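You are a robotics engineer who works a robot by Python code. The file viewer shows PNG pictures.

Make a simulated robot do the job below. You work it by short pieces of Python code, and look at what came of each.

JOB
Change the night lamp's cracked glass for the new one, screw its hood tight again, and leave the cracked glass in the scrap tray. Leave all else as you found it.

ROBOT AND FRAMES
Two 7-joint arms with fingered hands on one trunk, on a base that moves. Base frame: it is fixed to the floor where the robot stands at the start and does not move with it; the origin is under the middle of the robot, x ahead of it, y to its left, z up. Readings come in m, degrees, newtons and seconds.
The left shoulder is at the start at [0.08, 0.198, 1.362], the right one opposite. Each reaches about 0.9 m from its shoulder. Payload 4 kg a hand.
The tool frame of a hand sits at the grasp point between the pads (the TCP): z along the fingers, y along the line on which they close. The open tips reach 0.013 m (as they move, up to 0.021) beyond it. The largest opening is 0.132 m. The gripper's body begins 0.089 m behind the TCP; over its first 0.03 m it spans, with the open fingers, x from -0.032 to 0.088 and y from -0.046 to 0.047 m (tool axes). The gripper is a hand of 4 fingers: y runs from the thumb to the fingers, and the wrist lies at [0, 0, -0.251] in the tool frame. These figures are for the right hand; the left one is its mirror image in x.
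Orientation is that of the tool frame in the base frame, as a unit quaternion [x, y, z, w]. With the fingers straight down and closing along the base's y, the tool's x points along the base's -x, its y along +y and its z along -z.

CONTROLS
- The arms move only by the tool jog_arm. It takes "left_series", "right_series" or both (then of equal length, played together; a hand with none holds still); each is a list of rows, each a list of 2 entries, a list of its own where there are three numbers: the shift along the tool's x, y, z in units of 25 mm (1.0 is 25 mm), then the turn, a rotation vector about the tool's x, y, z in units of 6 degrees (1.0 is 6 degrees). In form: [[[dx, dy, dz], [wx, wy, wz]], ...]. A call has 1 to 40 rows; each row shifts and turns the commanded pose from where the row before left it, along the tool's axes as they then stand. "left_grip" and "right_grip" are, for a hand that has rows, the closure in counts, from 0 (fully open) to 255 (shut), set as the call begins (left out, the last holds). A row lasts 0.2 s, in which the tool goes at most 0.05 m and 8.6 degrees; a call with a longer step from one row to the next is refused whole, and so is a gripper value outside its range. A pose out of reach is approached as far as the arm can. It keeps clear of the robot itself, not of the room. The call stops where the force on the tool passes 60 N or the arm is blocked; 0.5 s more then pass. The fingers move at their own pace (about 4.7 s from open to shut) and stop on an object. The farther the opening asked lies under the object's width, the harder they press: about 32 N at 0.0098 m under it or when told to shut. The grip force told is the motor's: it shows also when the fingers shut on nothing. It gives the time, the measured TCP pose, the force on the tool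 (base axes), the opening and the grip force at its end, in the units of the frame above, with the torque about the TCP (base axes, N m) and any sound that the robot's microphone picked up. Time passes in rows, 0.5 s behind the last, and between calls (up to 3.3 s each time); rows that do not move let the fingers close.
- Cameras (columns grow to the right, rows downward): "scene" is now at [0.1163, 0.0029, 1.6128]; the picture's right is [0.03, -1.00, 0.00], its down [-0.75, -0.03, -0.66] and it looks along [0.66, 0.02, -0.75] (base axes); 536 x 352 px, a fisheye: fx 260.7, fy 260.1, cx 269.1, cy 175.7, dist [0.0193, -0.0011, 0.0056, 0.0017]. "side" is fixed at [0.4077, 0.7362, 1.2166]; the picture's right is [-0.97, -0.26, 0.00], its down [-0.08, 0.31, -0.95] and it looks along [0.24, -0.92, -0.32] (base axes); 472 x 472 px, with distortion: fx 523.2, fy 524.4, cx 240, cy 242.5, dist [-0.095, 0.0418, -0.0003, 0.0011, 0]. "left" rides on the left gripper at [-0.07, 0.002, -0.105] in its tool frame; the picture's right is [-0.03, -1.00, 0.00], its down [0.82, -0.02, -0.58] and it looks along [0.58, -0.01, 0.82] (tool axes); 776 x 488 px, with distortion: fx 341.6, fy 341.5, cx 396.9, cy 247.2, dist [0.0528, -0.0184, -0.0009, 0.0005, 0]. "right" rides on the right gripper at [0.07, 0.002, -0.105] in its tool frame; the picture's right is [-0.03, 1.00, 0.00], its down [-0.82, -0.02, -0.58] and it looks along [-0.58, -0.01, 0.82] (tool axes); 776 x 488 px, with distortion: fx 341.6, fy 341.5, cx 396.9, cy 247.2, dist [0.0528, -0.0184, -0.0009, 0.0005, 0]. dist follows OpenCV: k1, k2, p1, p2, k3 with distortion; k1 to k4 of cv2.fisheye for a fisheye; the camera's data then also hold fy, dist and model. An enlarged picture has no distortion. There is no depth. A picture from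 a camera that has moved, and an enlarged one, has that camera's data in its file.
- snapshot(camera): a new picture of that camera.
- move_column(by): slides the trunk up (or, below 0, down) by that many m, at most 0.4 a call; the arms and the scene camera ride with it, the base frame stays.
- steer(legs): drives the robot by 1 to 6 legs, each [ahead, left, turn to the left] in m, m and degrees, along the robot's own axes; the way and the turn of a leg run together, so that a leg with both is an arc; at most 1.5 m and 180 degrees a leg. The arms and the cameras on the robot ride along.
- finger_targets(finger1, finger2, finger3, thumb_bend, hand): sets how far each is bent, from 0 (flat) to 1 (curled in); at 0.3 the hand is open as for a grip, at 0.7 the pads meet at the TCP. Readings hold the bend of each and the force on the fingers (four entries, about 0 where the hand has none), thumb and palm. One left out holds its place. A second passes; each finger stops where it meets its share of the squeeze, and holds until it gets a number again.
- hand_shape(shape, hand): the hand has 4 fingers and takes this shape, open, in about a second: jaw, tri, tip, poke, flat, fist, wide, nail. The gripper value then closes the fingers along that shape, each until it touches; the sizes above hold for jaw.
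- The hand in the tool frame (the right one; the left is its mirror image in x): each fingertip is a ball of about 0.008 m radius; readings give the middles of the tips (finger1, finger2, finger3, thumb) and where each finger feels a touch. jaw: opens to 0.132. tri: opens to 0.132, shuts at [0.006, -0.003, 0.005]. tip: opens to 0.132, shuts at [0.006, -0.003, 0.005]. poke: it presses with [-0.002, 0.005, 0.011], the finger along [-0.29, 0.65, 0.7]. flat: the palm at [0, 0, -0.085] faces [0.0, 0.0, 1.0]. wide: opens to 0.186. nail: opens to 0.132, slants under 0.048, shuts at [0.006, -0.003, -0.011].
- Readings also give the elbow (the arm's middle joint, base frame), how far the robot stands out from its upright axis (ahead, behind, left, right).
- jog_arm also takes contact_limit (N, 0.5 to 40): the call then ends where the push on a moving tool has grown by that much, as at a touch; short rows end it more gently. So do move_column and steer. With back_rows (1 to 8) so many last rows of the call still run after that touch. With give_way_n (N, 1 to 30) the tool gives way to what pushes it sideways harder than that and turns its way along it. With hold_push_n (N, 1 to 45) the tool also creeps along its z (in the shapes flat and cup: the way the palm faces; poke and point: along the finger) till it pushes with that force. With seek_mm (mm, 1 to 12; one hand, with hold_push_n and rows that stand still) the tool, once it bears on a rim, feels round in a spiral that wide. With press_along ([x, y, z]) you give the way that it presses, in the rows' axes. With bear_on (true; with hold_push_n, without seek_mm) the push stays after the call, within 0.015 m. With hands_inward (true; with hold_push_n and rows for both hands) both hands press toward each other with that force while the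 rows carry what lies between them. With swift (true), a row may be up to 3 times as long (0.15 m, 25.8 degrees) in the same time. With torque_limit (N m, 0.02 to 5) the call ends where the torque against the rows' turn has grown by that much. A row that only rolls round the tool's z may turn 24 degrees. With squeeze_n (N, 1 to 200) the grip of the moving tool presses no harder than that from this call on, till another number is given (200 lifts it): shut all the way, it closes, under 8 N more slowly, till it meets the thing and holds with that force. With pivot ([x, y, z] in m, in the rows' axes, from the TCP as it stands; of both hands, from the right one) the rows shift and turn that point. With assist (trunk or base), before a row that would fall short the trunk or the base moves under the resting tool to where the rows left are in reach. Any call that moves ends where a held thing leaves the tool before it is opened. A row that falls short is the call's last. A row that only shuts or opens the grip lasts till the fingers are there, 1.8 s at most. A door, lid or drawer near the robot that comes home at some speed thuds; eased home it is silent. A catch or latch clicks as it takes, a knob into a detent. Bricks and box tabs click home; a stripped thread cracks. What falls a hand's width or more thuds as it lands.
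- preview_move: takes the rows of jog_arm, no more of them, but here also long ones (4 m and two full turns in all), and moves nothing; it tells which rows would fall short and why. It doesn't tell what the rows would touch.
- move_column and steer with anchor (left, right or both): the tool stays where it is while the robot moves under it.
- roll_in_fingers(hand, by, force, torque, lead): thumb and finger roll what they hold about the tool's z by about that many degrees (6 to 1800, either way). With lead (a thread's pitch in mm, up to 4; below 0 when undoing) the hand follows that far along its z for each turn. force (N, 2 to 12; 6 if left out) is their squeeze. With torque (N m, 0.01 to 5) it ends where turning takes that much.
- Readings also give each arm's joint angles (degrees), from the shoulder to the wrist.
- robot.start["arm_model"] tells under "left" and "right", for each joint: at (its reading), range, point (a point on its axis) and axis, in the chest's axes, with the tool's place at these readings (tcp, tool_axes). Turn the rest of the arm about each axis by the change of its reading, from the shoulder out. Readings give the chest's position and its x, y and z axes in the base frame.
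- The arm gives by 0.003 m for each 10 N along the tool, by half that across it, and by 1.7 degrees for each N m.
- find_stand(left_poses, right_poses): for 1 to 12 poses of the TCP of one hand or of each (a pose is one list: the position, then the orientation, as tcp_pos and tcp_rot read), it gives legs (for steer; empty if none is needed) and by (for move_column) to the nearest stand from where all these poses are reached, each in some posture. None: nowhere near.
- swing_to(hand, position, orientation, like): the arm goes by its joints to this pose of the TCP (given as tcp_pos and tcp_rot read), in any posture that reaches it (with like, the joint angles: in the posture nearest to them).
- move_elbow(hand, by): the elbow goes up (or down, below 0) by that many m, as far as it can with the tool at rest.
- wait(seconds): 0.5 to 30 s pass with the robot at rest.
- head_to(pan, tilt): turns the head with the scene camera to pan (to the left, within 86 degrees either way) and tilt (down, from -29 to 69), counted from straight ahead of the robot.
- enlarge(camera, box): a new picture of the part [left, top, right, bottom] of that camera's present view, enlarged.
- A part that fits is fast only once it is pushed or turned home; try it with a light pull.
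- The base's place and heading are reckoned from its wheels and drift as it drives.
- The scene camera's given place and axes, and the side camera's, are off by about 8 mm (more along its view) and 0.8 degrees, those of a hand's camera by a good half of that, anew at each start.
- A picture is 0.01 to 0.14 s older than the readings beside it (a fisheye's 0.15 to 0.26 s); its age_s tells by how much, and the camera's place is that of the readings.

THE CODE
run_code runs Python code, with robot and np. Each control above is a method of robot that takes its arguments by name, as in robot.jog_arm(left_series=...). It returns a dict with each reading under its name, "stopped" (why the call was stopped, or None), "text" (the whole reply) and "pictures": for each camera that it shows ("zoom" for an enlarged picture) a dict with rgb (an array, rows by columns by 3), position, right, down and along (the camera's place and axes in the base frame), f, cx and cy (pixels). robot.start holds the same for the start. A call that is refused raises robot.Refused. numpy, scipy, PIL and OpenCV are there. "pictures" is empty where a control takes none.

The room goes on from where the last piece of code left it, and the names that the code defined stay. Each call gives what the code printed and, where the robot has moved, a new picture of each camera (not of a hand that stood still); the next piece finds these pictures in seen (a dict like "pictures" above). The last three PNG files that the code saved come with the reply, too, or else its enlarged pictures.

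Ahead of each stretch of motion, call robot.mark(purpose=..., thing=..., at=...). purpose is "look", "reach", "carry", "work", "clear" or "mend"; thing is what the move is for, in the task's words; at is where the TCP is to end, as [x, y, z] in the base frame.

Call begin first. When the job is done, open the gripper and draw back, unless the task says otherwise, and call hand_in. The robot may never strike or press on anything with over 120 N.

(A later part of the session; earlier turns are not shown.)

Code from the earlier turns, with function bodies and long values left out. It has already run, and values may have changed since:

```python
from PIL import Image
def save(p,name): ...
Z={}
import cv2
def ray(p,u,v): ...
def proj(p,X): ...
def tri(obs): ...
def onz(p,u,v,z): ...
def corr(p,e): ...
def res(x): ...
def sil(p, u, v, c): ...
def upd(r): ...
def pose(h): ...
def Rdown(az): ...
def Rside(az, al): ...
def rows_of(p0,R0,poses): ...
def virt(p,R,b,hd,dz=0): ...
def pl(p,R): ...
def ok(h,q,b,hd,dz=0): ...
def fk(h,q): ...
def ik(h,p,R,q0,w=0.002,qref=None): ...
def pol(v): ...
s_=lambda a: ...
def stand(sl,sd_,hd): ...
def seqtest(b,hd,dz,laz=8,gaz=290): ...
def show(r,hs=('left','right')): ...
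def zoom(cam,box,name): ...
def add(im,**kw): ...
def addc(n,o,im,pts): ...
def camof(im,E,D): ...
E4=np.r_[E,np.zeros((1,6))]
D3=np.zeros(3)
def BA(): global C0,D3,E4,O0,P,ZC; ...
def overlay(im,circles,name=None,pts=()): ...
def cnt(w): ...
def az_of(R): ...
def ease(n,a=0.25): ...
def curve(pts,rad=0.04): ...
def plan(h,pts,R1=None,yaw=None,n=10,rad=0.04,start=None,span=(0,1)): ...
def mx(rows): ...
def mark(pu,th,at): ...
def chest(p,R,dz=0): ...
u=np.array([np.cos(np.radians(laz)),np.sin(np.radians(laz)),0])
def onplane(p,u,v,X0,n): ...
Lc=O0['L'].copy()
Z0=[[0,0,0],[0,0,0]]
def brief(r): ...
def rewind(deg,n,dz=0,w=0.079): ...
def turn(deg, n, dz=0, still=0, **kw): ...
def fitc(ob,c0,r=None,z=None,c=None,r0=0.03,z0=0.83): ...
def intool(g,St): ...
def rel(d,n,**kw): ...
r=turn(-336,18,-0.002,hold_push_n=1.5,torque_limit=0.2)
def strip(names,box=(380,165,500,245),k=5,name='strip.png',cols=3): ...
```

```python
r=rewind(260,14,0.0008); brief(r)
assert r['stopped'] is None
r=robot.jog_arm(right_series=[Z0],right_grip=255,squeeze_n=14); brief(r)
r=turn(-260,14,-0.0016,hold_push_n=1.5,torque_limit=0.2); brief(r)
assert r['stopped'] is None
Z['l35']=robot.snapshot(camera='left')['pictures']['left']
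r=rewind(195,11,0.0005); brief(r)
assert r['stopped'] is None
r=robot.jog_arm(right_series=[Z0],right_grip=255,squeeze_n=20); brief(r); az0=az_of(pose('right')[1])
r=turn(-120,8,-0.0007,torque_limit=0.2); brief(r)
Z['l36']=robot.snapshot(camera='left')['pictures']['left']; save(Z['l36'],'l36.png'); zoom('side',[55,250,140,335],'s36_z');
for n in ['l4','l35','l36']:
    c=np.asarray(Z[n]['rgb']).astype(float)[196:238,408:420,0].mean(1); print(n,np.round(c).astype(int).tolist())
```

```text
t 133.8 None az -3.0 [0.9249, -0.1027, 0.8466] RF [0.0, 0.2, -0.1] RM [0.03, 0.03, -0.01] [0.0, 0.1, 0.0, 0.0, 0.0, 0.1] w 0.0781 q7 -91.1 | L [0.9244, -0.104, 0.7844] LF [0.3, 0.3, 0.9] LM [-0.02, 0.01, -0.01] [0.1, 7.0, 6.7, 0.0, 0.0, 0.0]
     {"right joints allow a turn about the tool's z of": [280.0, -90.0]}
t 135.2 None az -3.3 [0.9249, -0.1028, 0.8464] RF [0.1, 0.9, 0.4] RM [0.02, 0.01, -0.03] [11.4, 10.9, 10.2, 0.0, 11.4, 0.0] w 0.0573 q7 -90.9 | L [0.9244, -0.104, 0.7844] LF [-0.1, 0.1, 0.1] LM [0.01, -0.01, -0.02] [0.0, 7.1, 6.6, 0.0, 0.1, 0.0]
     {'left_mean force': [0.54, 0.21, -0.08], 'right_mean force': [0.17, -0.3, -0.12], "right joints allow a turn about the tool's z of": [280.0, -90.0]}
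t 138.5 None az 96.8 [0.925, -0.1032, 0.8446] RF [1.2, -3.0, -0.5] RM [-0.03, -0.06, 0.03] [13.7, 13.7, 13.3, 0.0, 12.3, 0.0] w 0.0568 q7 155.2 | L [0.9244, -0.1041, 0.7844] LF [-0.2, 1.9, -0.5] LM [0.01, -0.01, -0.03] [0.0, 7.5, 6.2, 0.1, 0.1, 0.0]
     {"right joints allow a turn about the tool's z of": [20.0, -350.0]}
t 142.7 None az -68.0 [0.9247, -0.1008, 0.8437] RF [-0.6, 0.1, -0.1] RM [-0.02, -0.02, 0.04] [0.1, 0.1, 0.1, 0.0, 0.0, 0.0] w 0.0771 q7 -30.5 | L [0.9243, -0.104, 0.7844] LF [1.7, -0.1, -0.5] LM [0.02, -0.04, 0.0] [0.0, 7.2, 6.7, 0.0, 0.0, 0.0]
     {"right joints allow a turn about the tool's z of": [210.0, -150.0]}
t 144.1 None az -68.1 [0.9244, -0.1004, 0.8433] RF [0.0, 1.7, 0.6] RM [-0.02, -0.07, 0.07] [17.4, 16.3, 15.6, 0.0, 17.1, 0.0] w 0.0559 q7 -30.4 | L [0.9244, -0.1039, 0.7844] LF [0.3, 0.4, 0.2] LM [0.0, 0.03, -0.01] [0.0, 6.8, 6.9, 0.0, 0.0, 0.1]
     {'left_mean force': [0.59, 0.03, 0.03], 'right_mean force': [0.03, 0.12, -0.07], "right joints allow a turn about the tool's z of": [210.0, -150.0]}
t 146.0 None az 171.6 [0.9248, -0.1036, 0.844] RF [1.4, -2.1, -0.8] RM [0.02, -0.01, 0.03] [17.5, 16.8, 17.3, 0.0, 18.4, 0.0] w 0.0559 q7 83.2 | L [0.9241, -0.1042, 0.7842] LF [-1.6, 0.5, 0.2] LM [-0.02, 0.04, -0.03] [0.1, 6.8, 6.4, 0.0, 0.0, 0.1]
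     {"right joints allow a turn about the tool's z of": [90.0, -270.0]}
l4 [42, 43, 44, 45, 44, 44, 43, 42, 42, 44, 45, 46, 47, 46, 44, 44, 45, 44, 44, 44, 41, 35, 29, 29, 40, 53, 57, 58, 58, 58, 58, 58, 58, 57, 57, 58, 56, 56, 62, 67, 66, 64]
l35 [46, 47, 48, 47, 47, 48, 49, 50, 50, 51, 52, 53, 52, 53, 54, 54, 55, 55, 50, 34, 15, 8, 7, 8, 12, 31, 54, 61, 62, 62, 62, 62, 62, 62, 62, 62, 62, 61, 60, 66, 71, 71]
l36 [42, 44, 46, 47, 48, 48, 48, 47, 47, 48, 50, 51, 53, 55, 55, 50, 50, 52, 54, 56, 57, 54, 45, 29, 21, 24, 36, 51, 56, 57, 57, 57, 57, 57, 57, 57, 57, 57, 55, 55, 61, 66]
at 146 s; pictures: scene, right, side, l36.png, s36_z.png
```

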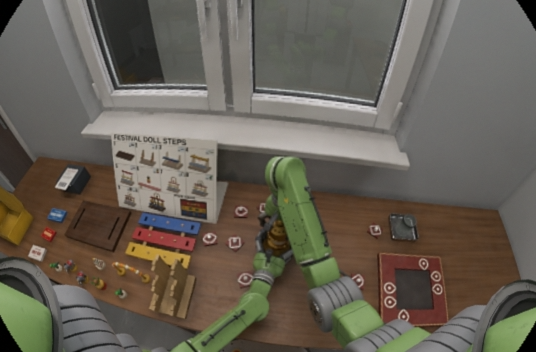

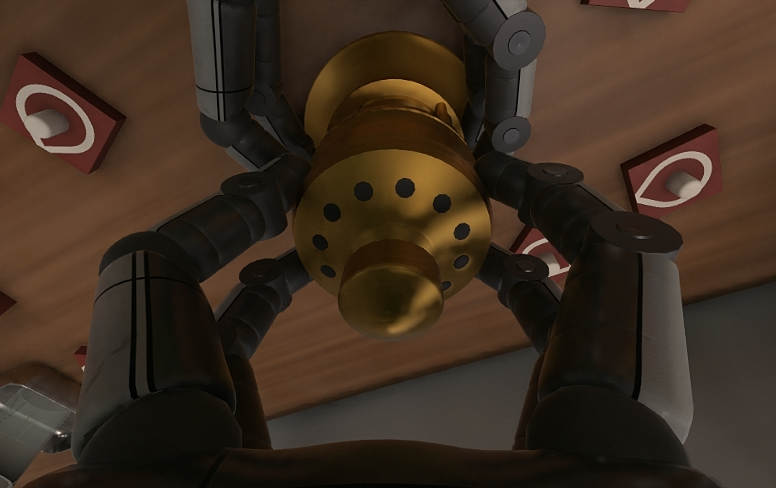

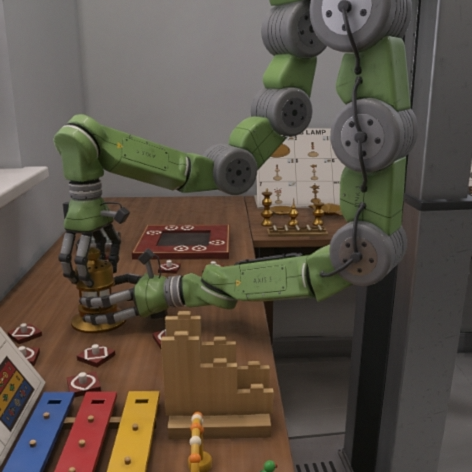

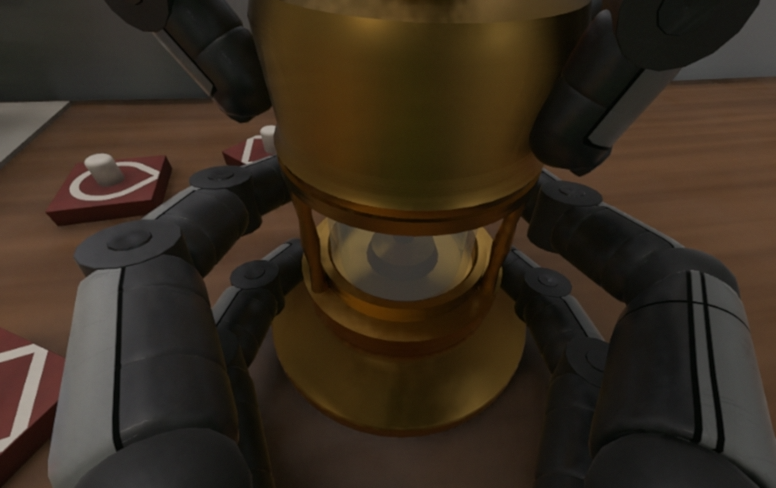

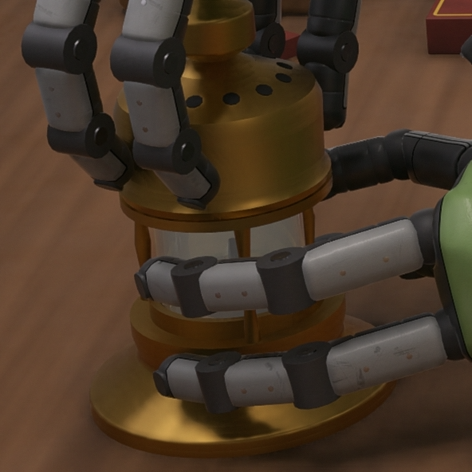

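```python
r=robot.jog_arm(right_series=[[[0,0,a*0.0022/360/0.025],[0,0,a/6]] for a in [5,5,4,4,3,3]+[2]*18],torque_limit=0.28); brief(r)
Z['l37']=robot.snapshot(camera='left')['pictures']['left']; save(Z['l37'],'l37.png'); zoom('side',[55,250,140,335],'s37_z');
for n in ['l4','l37']:
    c=np.asarray(Z[n]['rgb']).astype(float)[196:238,408:420,0].mean(1); print(n,np.round(c).astype(int).tolist())
```

```text
t 151.2 stopped in row 16 (right hand): the torque grew by the amount asked; the commanded pose is now the measured one az 131.0 [0.9234, -0.1026, 0.8427] RF [-0.9, -1.4, -0.1] RM [0.05, -0.08, 0.03] [18.6, 17.5, 18.1, 0.0, 20.3, 0.0] w 0.0559 q7 122.1 | L [0.9243, -0.1035, 0.7843] LF [-0.6, 1.8, 0.2] LM [0.03, -0.01, -0.12] [0.1, 7.7, 5.8, 0.0, 0.1, 0.1]
     {"right joints allow a turn about the tool's z of": [50.0, -310.0], 'stopped in row 16 (right hand)': 'the torque grew by the amount asked; the commanded pose is now the measured one'}
l4 [42, 43, 44, 45, 44, 44, 43, 42, 42, 44, 45, 46, 47, 46, 44, 44, 45, 44, 44, 44, 41, 35, 29, 29, 40, 53, 57, 58, 58, 58, 58, 58, 58, 57, 57, 58, 56, 56, 62, 67, 66, 64]
l37 [26, 27, 29, 30, 33, 34, 36, 38, 40, 42, 45, 47, 48, 48, 49, 50, 51, 52, 52, 54, 55, 56, 56, 54, 55, 56, 57, 57, 57, 53, 43, 31, 28, 38, 56, 63, 65, 65, 65, 65, 64, 64]
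at 151 s; pictures: scene, right, side, l37.png, s37_z.png
```

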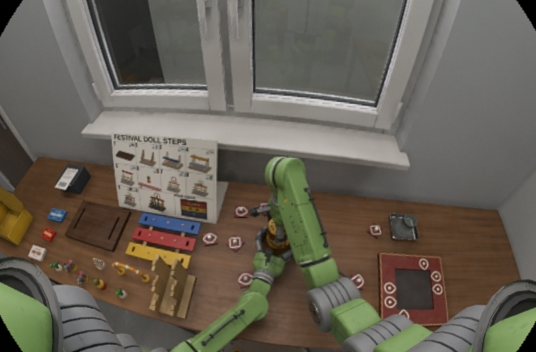

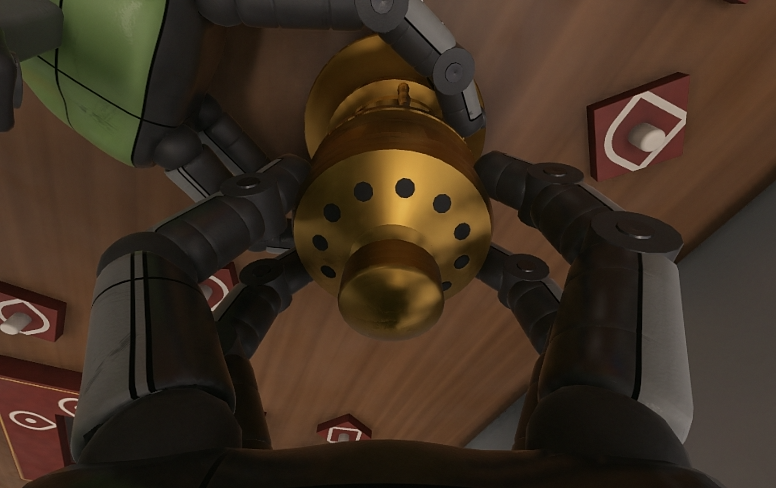

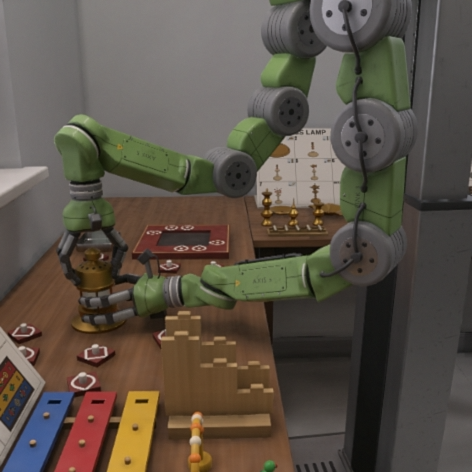

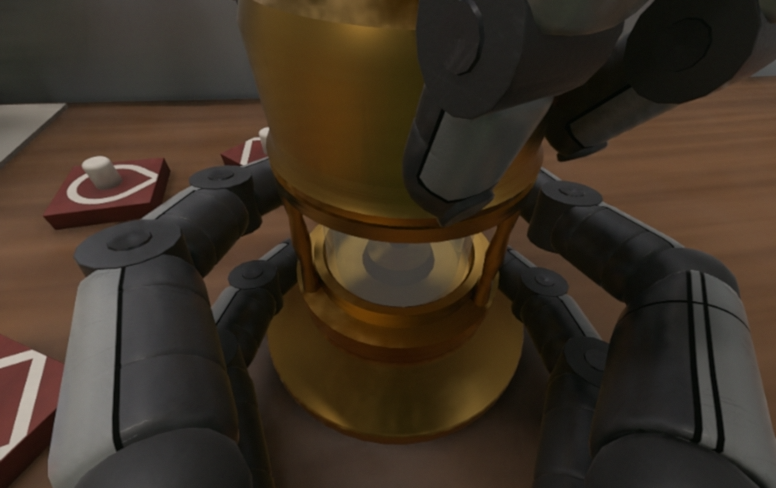

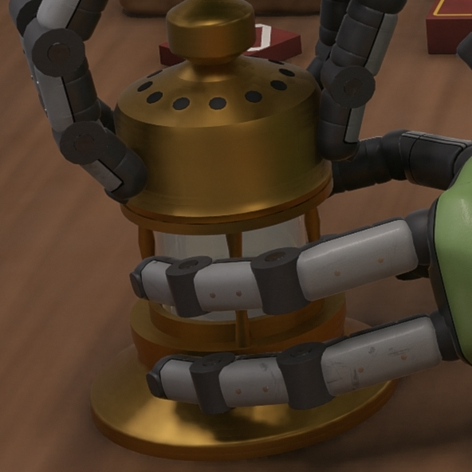

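```python
Z['r37']=seen['right']; zoom('side',[58,235,136,313],'s37b_z'); zoom('left',[240,100,590,340],'l37_z')
def holes(im,box,thr=None):
    I=np.asarray(Z[im]['rgb']).astype(float); J=cv2.GaussianBlur(I,(0,0),0.8)
    m=((J[...,2]+3)/(J[...,0]+3)>0.75).astype(np.uint8); M=np.zeros_like(m); M[box[1]:box[3],box[0]:box[2]]=1
    n,lab,st,ce=cv2.connectedComponentsWithStats(m*M)
    return [tuple(np.round(ce[i],1)) for i in range(1,n) if 80<st[i,4]<260 and st[i,2]<24 and st[i,3]<20]
def ang_on(im,u,v,c,r):
    o,d=ray(camof(im,E4,D3),u,v); dd=d[:2]/np.linalg.norm(d[:2]); w=o[:2]-c; b=w@dd; t=-b-np.sqrt(b*b-(w@w-r*r)); e=w+t*dd
    return round(float(np.degrees(np.arctan2(e[1],e[0]))%360),1)
def centre(im,pts):
    c_=camof(im,E4,D3); off=np.mean([sil(c_,a,b,Lc)[0] for a,b in pts]); o,d=ray(c_,*np.mean(pts,0)); dd=d[:2]/np.linalg.norm(d[:2]); return Lc+off*np.array([-dd[1],dd[0]])
for im,box in (('s4_z',(130,80,280,115)),('s32_z',(130,160,235,200)),('s36_z',(180,80,290,115)),('s37_z',(130,80,290,115))):
    hs=holes(im,box); print(im,hs,[ang_on(im,a,b,Lc,0.025) for a,b in hs])
for im,v in (('s4_z',240),('s33_z',240),('s36_z',240),('s37_z',242)):
    row=np.asarray(Z[im]['rgb']).astype(float)[v-3:v+4].mean(0); m=(row[:,2]+2)/(row[:,0]+2)<0.3; e=np.flatnonzero(np.diff(m.astype(int))); print(im,e)
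strip(['s4_z','s33_z','s36_z','s37_z'],box=(100,50,350,270),k=2,cols=2)
```

```text
s4_z [(np.float64(222.5), np.float64(99.5)), (np.float64(185.3), np.float64(101.5))] [126.1, 97.1]
s32_z [(np.float64(150.4), np.float64(176.2)), (np.float64(183.0), np.float64(181.5))] [70.6, 98.7]
s36_z [(np.float64(193.0), np.float64(101.3))] [103.3]
s37_z [(np.float64(180.8), np.float64(103.1)), (np.float64(217.2), np.float64(102.8))] [93.1, 121.8]
s4_z [132 147 233 245 304 311]
s33_z [132 147 234 246 302 310]
s36_z [134 149 236 248 305 312]
s37_z [138 153 228 240]
at 151 s; pictures: s37b_z.png, l37_z.png, strip.png
```

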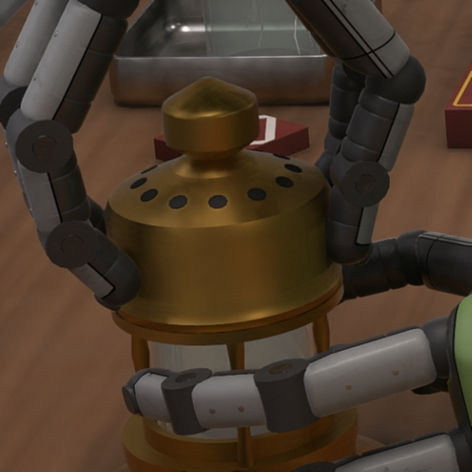

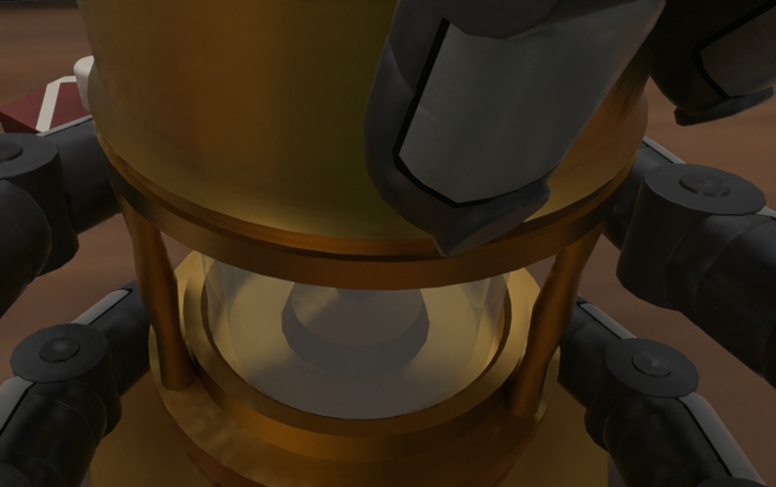

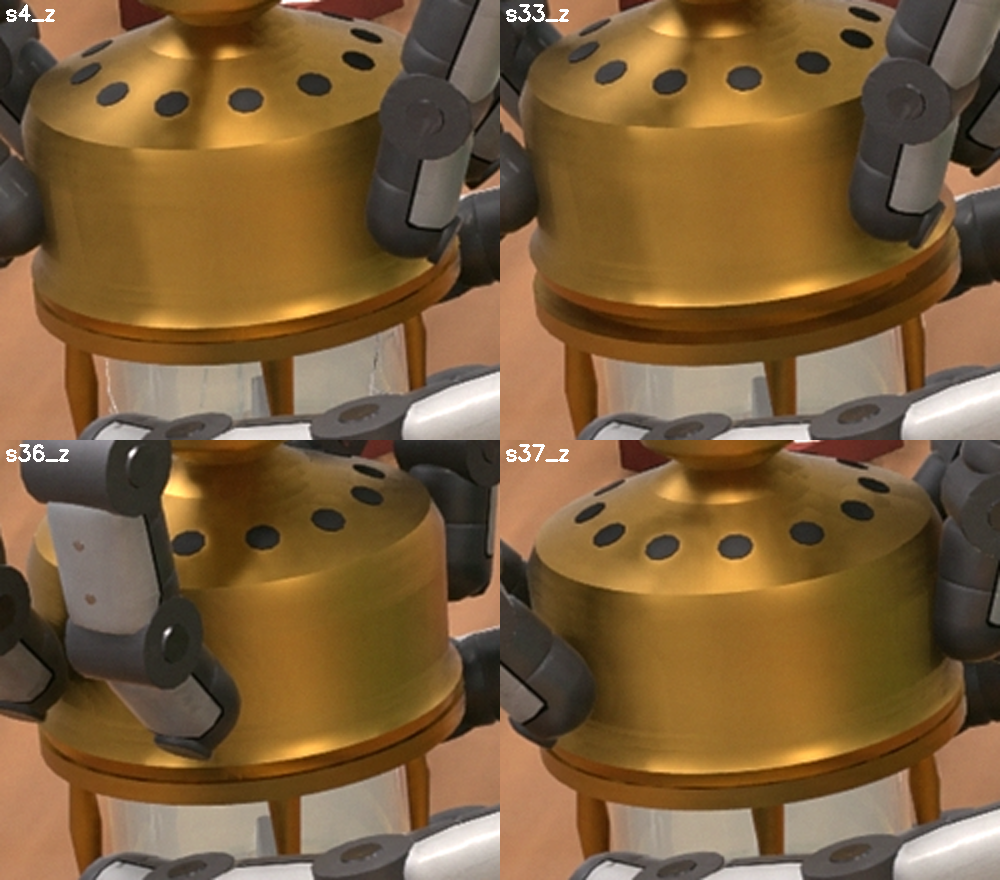

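```python
r=robot.jog_arm(right_series=[[[0,0,0],[0,0,1.25/6]]]*4,torque_limit=0.45); brief(r)
M=[robot.snapshot(camera='left') for _ in range(3)]; print([ (m.get('right_moment'),m.get('left_moment')) for m in M])
Z['l38']=M[-1]['pictures']['left']; save(Z['l38'],'l38.png'); zoom('side',[55,250,140,335],'s38_z');
print(holes('s38_z',(130,80,290,115)))
row=np.asarray(Z['s38_z']['rgb']).astype(float)[239:246].mean(0); m=(row[:,2]+2)/(row[:,0]+2)<0.3; print(np.flatnonzero(np.diff(m.astype(int))))
```

```text
t 153.3 None az 126.8 [0.9224, -0.1027, 0.8431] RF [-2.9, -1.3, 1.1] RM [0.05, -0.03, 0.32] [18.7, 15.9, 20.0, 0.0, 20.4, 0.0] w 0.0563 q7 126.3 | L [0.9246, -0.1037, 0.7845] LF [2.9, 0.8, 0.3] LM [0.01, -0.04, -0.29] [0.1, 8.4, 6.2, 0.0, 0.0, 0.0]
     {"right joints allow a turn about the tool's z of": [50.0, -320.0]}
[(None, None), (None, None), (None, None)]
[(np.float64(178.8), np.float64(102.8)), (np.float64(214.7), np.float64(103.4))]
[144 156 223 236]
at 153 s; pictures: scene, right, side, l38.png, s38_z.png
```

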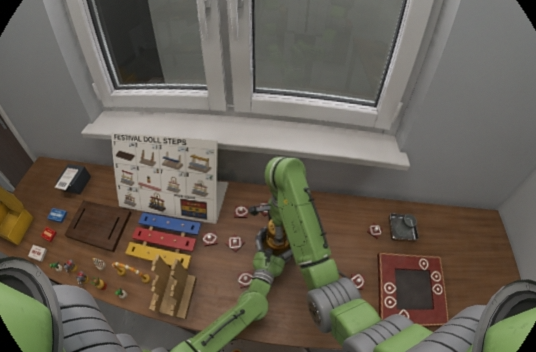

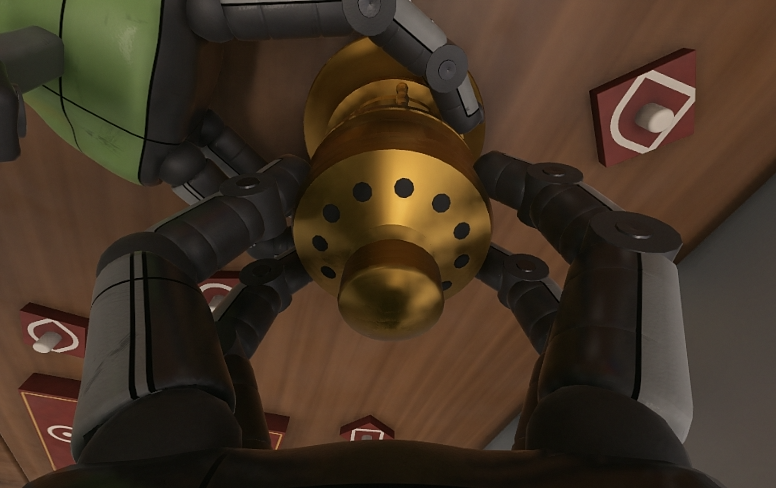

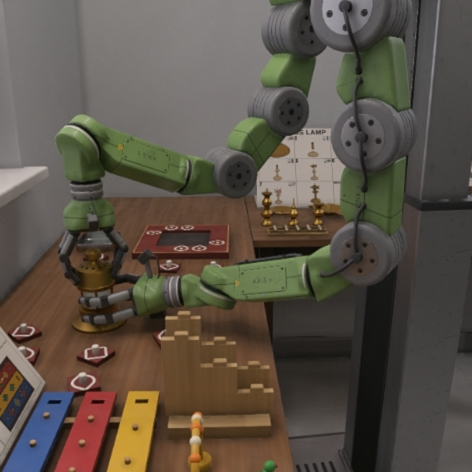

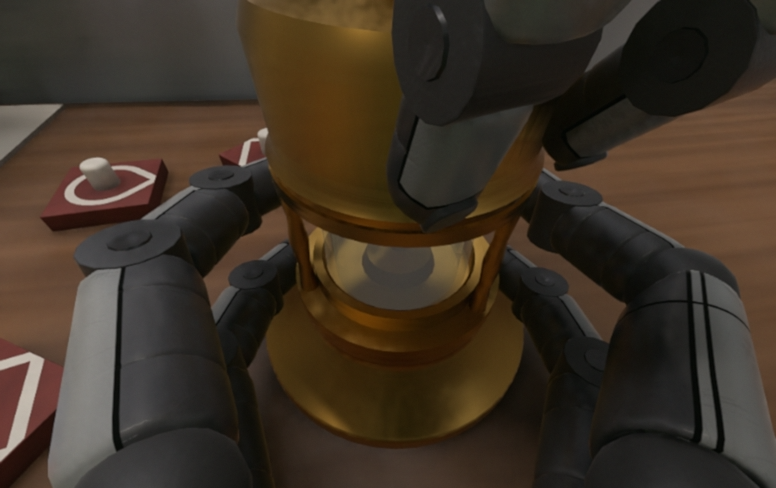

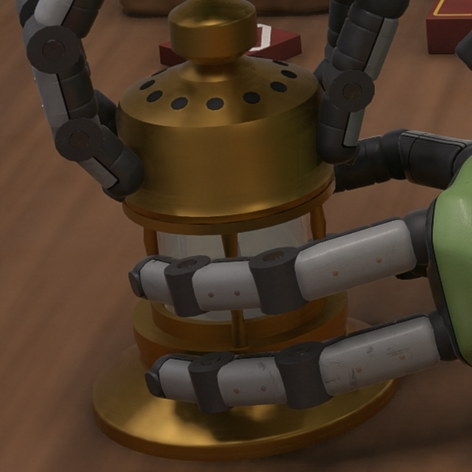

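```python
pr,Rr=pose('right'); pl_,Rl=pose('left')
eR=np.array([0.875,-0.225,0.955]); eL=pl_-0.125*u+[0,0,0.065]
rr_=plan('right',[np.r_[pr[:2],0.955],eR],n=12,rad=0.04); rl=plan('left',[pl_-0.05*u+[0,0,0.012],eL],n=12)
pv=robot.preview_move(left_series=rl,right_series=rr_)['text']; print(pv); assert 'every row' in pv
mark('clear','night lamp',eR)
r=robot.jog_arm(left_series=[Z0],right_series=[Z0],left_grip=cnt(0.105),right_grip=cnt(0.083)); show(r)
assert max(r['left_finger forces']+r['right_finger forces'])<0.5 and r['left_width']>0.09
r=robot.jog_arm(left_series=rl,right_series=rr_,left_grip=0,right_grip=0); show(r)
zoom('side',[45,240,145,340],'s40_lamp'); zoom('side',[60,195,140,275],'s40_tray'); zoom('side',[0,230,240,470],'s40_wide');
```

```text
every row is in reach
left fingertips at the last pose, as now bent (base frame): [[0.804, -0.077, 0.867], [0.801, -0.075, 0.831], [0.81, -0.158, 0.831], [0.813, -0.158, 0.867]]
right fingertips at the last pose, as now bent (base frame): [[0.895, -0.189, 0.951], [0.915, -0.219, 0.95], [0.858, -0.26, 0.951], [0.835, -0.231, 0.951]]
t 155.0 stopped None
left pos [0.9238, -0.1035, 0.7845] rot [-0.04, 0.765, 0.035, 0.642] F [0.2, -0.3, -0.4] M [0.01, -0.03, 0.01] w 0.1068 gf 0.1 
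   ff [0.0, 0.0, 0.0, 0.1, 0.0, 0.0] bend [0.38, 0.37, 0.38, 0.37] q [-40.4, -10.2, -2.9, 85.1, 67.5, 29.6, 13.4] elbow [0.4166, -0.0395, 0.9604]
right pos [0.924, -0.1036, 0.8434] rot [0.453, 0.891, 0.0, 0.001] F [0.2, -0.5, 0.2] M [0.01, -0.01, -0.04] w 0.082 gf 0.0 
   ff [0.0, 0.1, 0.0, 0.1, 0.0, 0.0] bend [0.45, 0.45, 0.45, 0.46] q [-21.7, 14.7, 17.9, 80.2, 119.8, 148.0, 127.0] elbow [0.708, -0.3038, 1.0114]
  * left_mean force [0.68, 0.12, -0.79]
  * right_mean force [-1.16, -0.46, 0.19]
  * left joints allow a turn about the tool's z of [190.0, -160.0]
  * right joints allow a turn about the tool's z of [50.0, -320.0]
t 157.8 stopped None
left pos [0.7992, -0.1182, 0.8518] rot [-0.039, 0.765, 0.035, 0.642] F [-0.7, 0.0, 0.2] M [-0.03, 0.01, 0.02] w 0.1315 gf 0.0 
   ff [0.1, 0.0, 0.0, 0.1, 0.0, 0.0] bend [0.3, 0.3, 0.3, 0.3] q [-62.6, -28.6, -6.4, 113.5, 78.7, 54.1, -8.2] elbow [0.332, 0.0442, 0.9889]
right pos [0.8757, -0.2254, 0.9566] rot [0.453, 0.891, 0.001, 0.0] F [0.6, 0.1, 0.9] M [-0.01, 0.01, 0.03] w 0.1305 gf 0.2 
   ff [0.0, 0.0, 0.0, 0.0, 0.1, 0.0] bend [0.3, 0.3, 0.3, 0.3] q [-12.3, -36.8, 92.3, 62.5, 106.6, 163.1, 104.3] elbow [0.637, -0.3874, 1.0972]
  * left joints allow a turn about the tool's z of [170.0, -180.0]
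  * right joints allow a turn about the tool's z of [60.0, -280.0]
at 158 s; pictures: scene, right, left, side, s40_lamp.png, s40_tray.png, s40_wide.png
```

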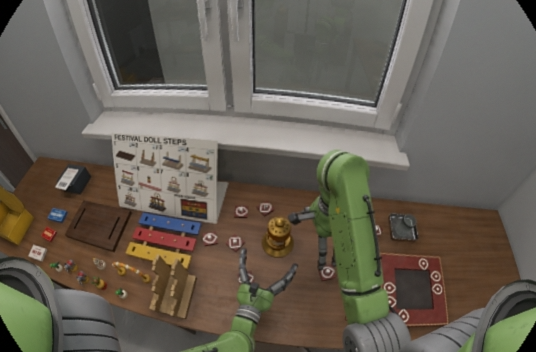

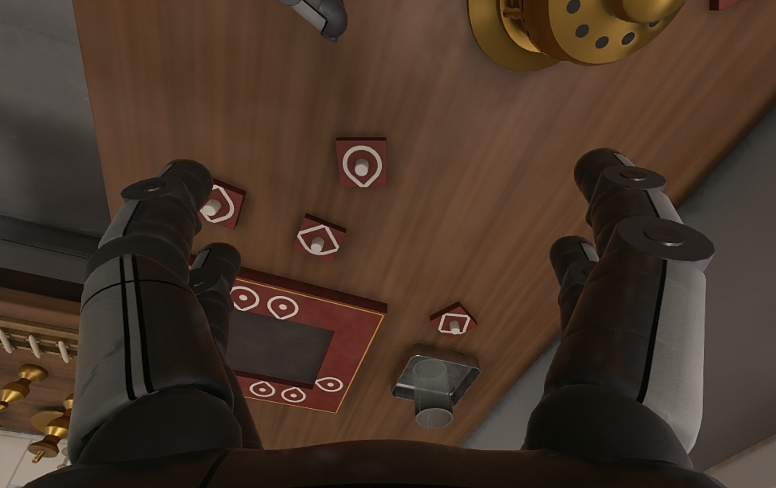

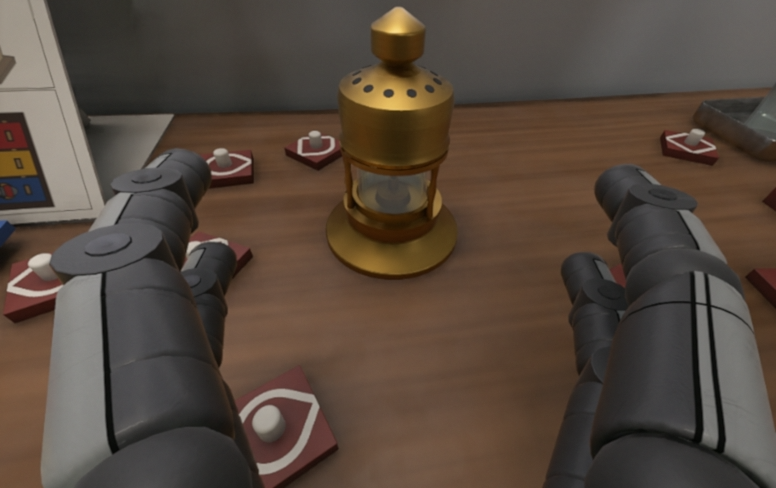

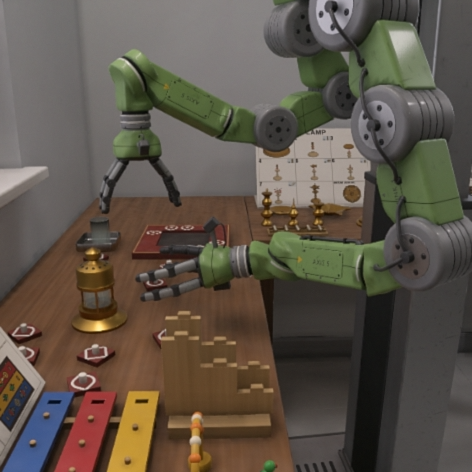

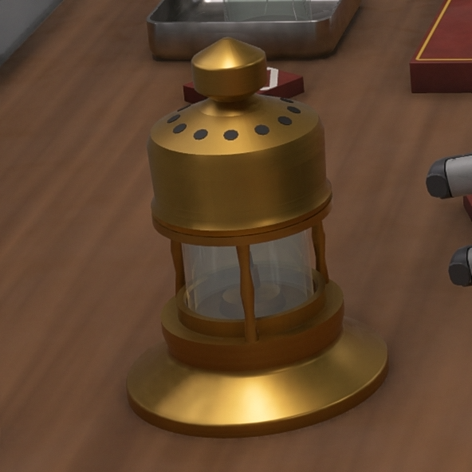

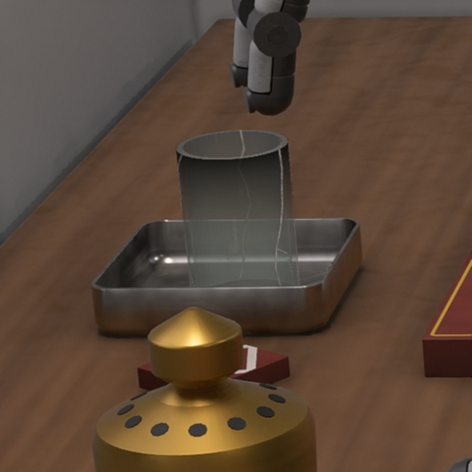

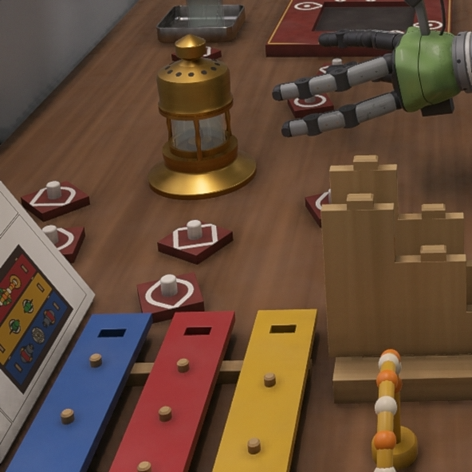

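Request:
hand_in()

```text
Handed in.
```

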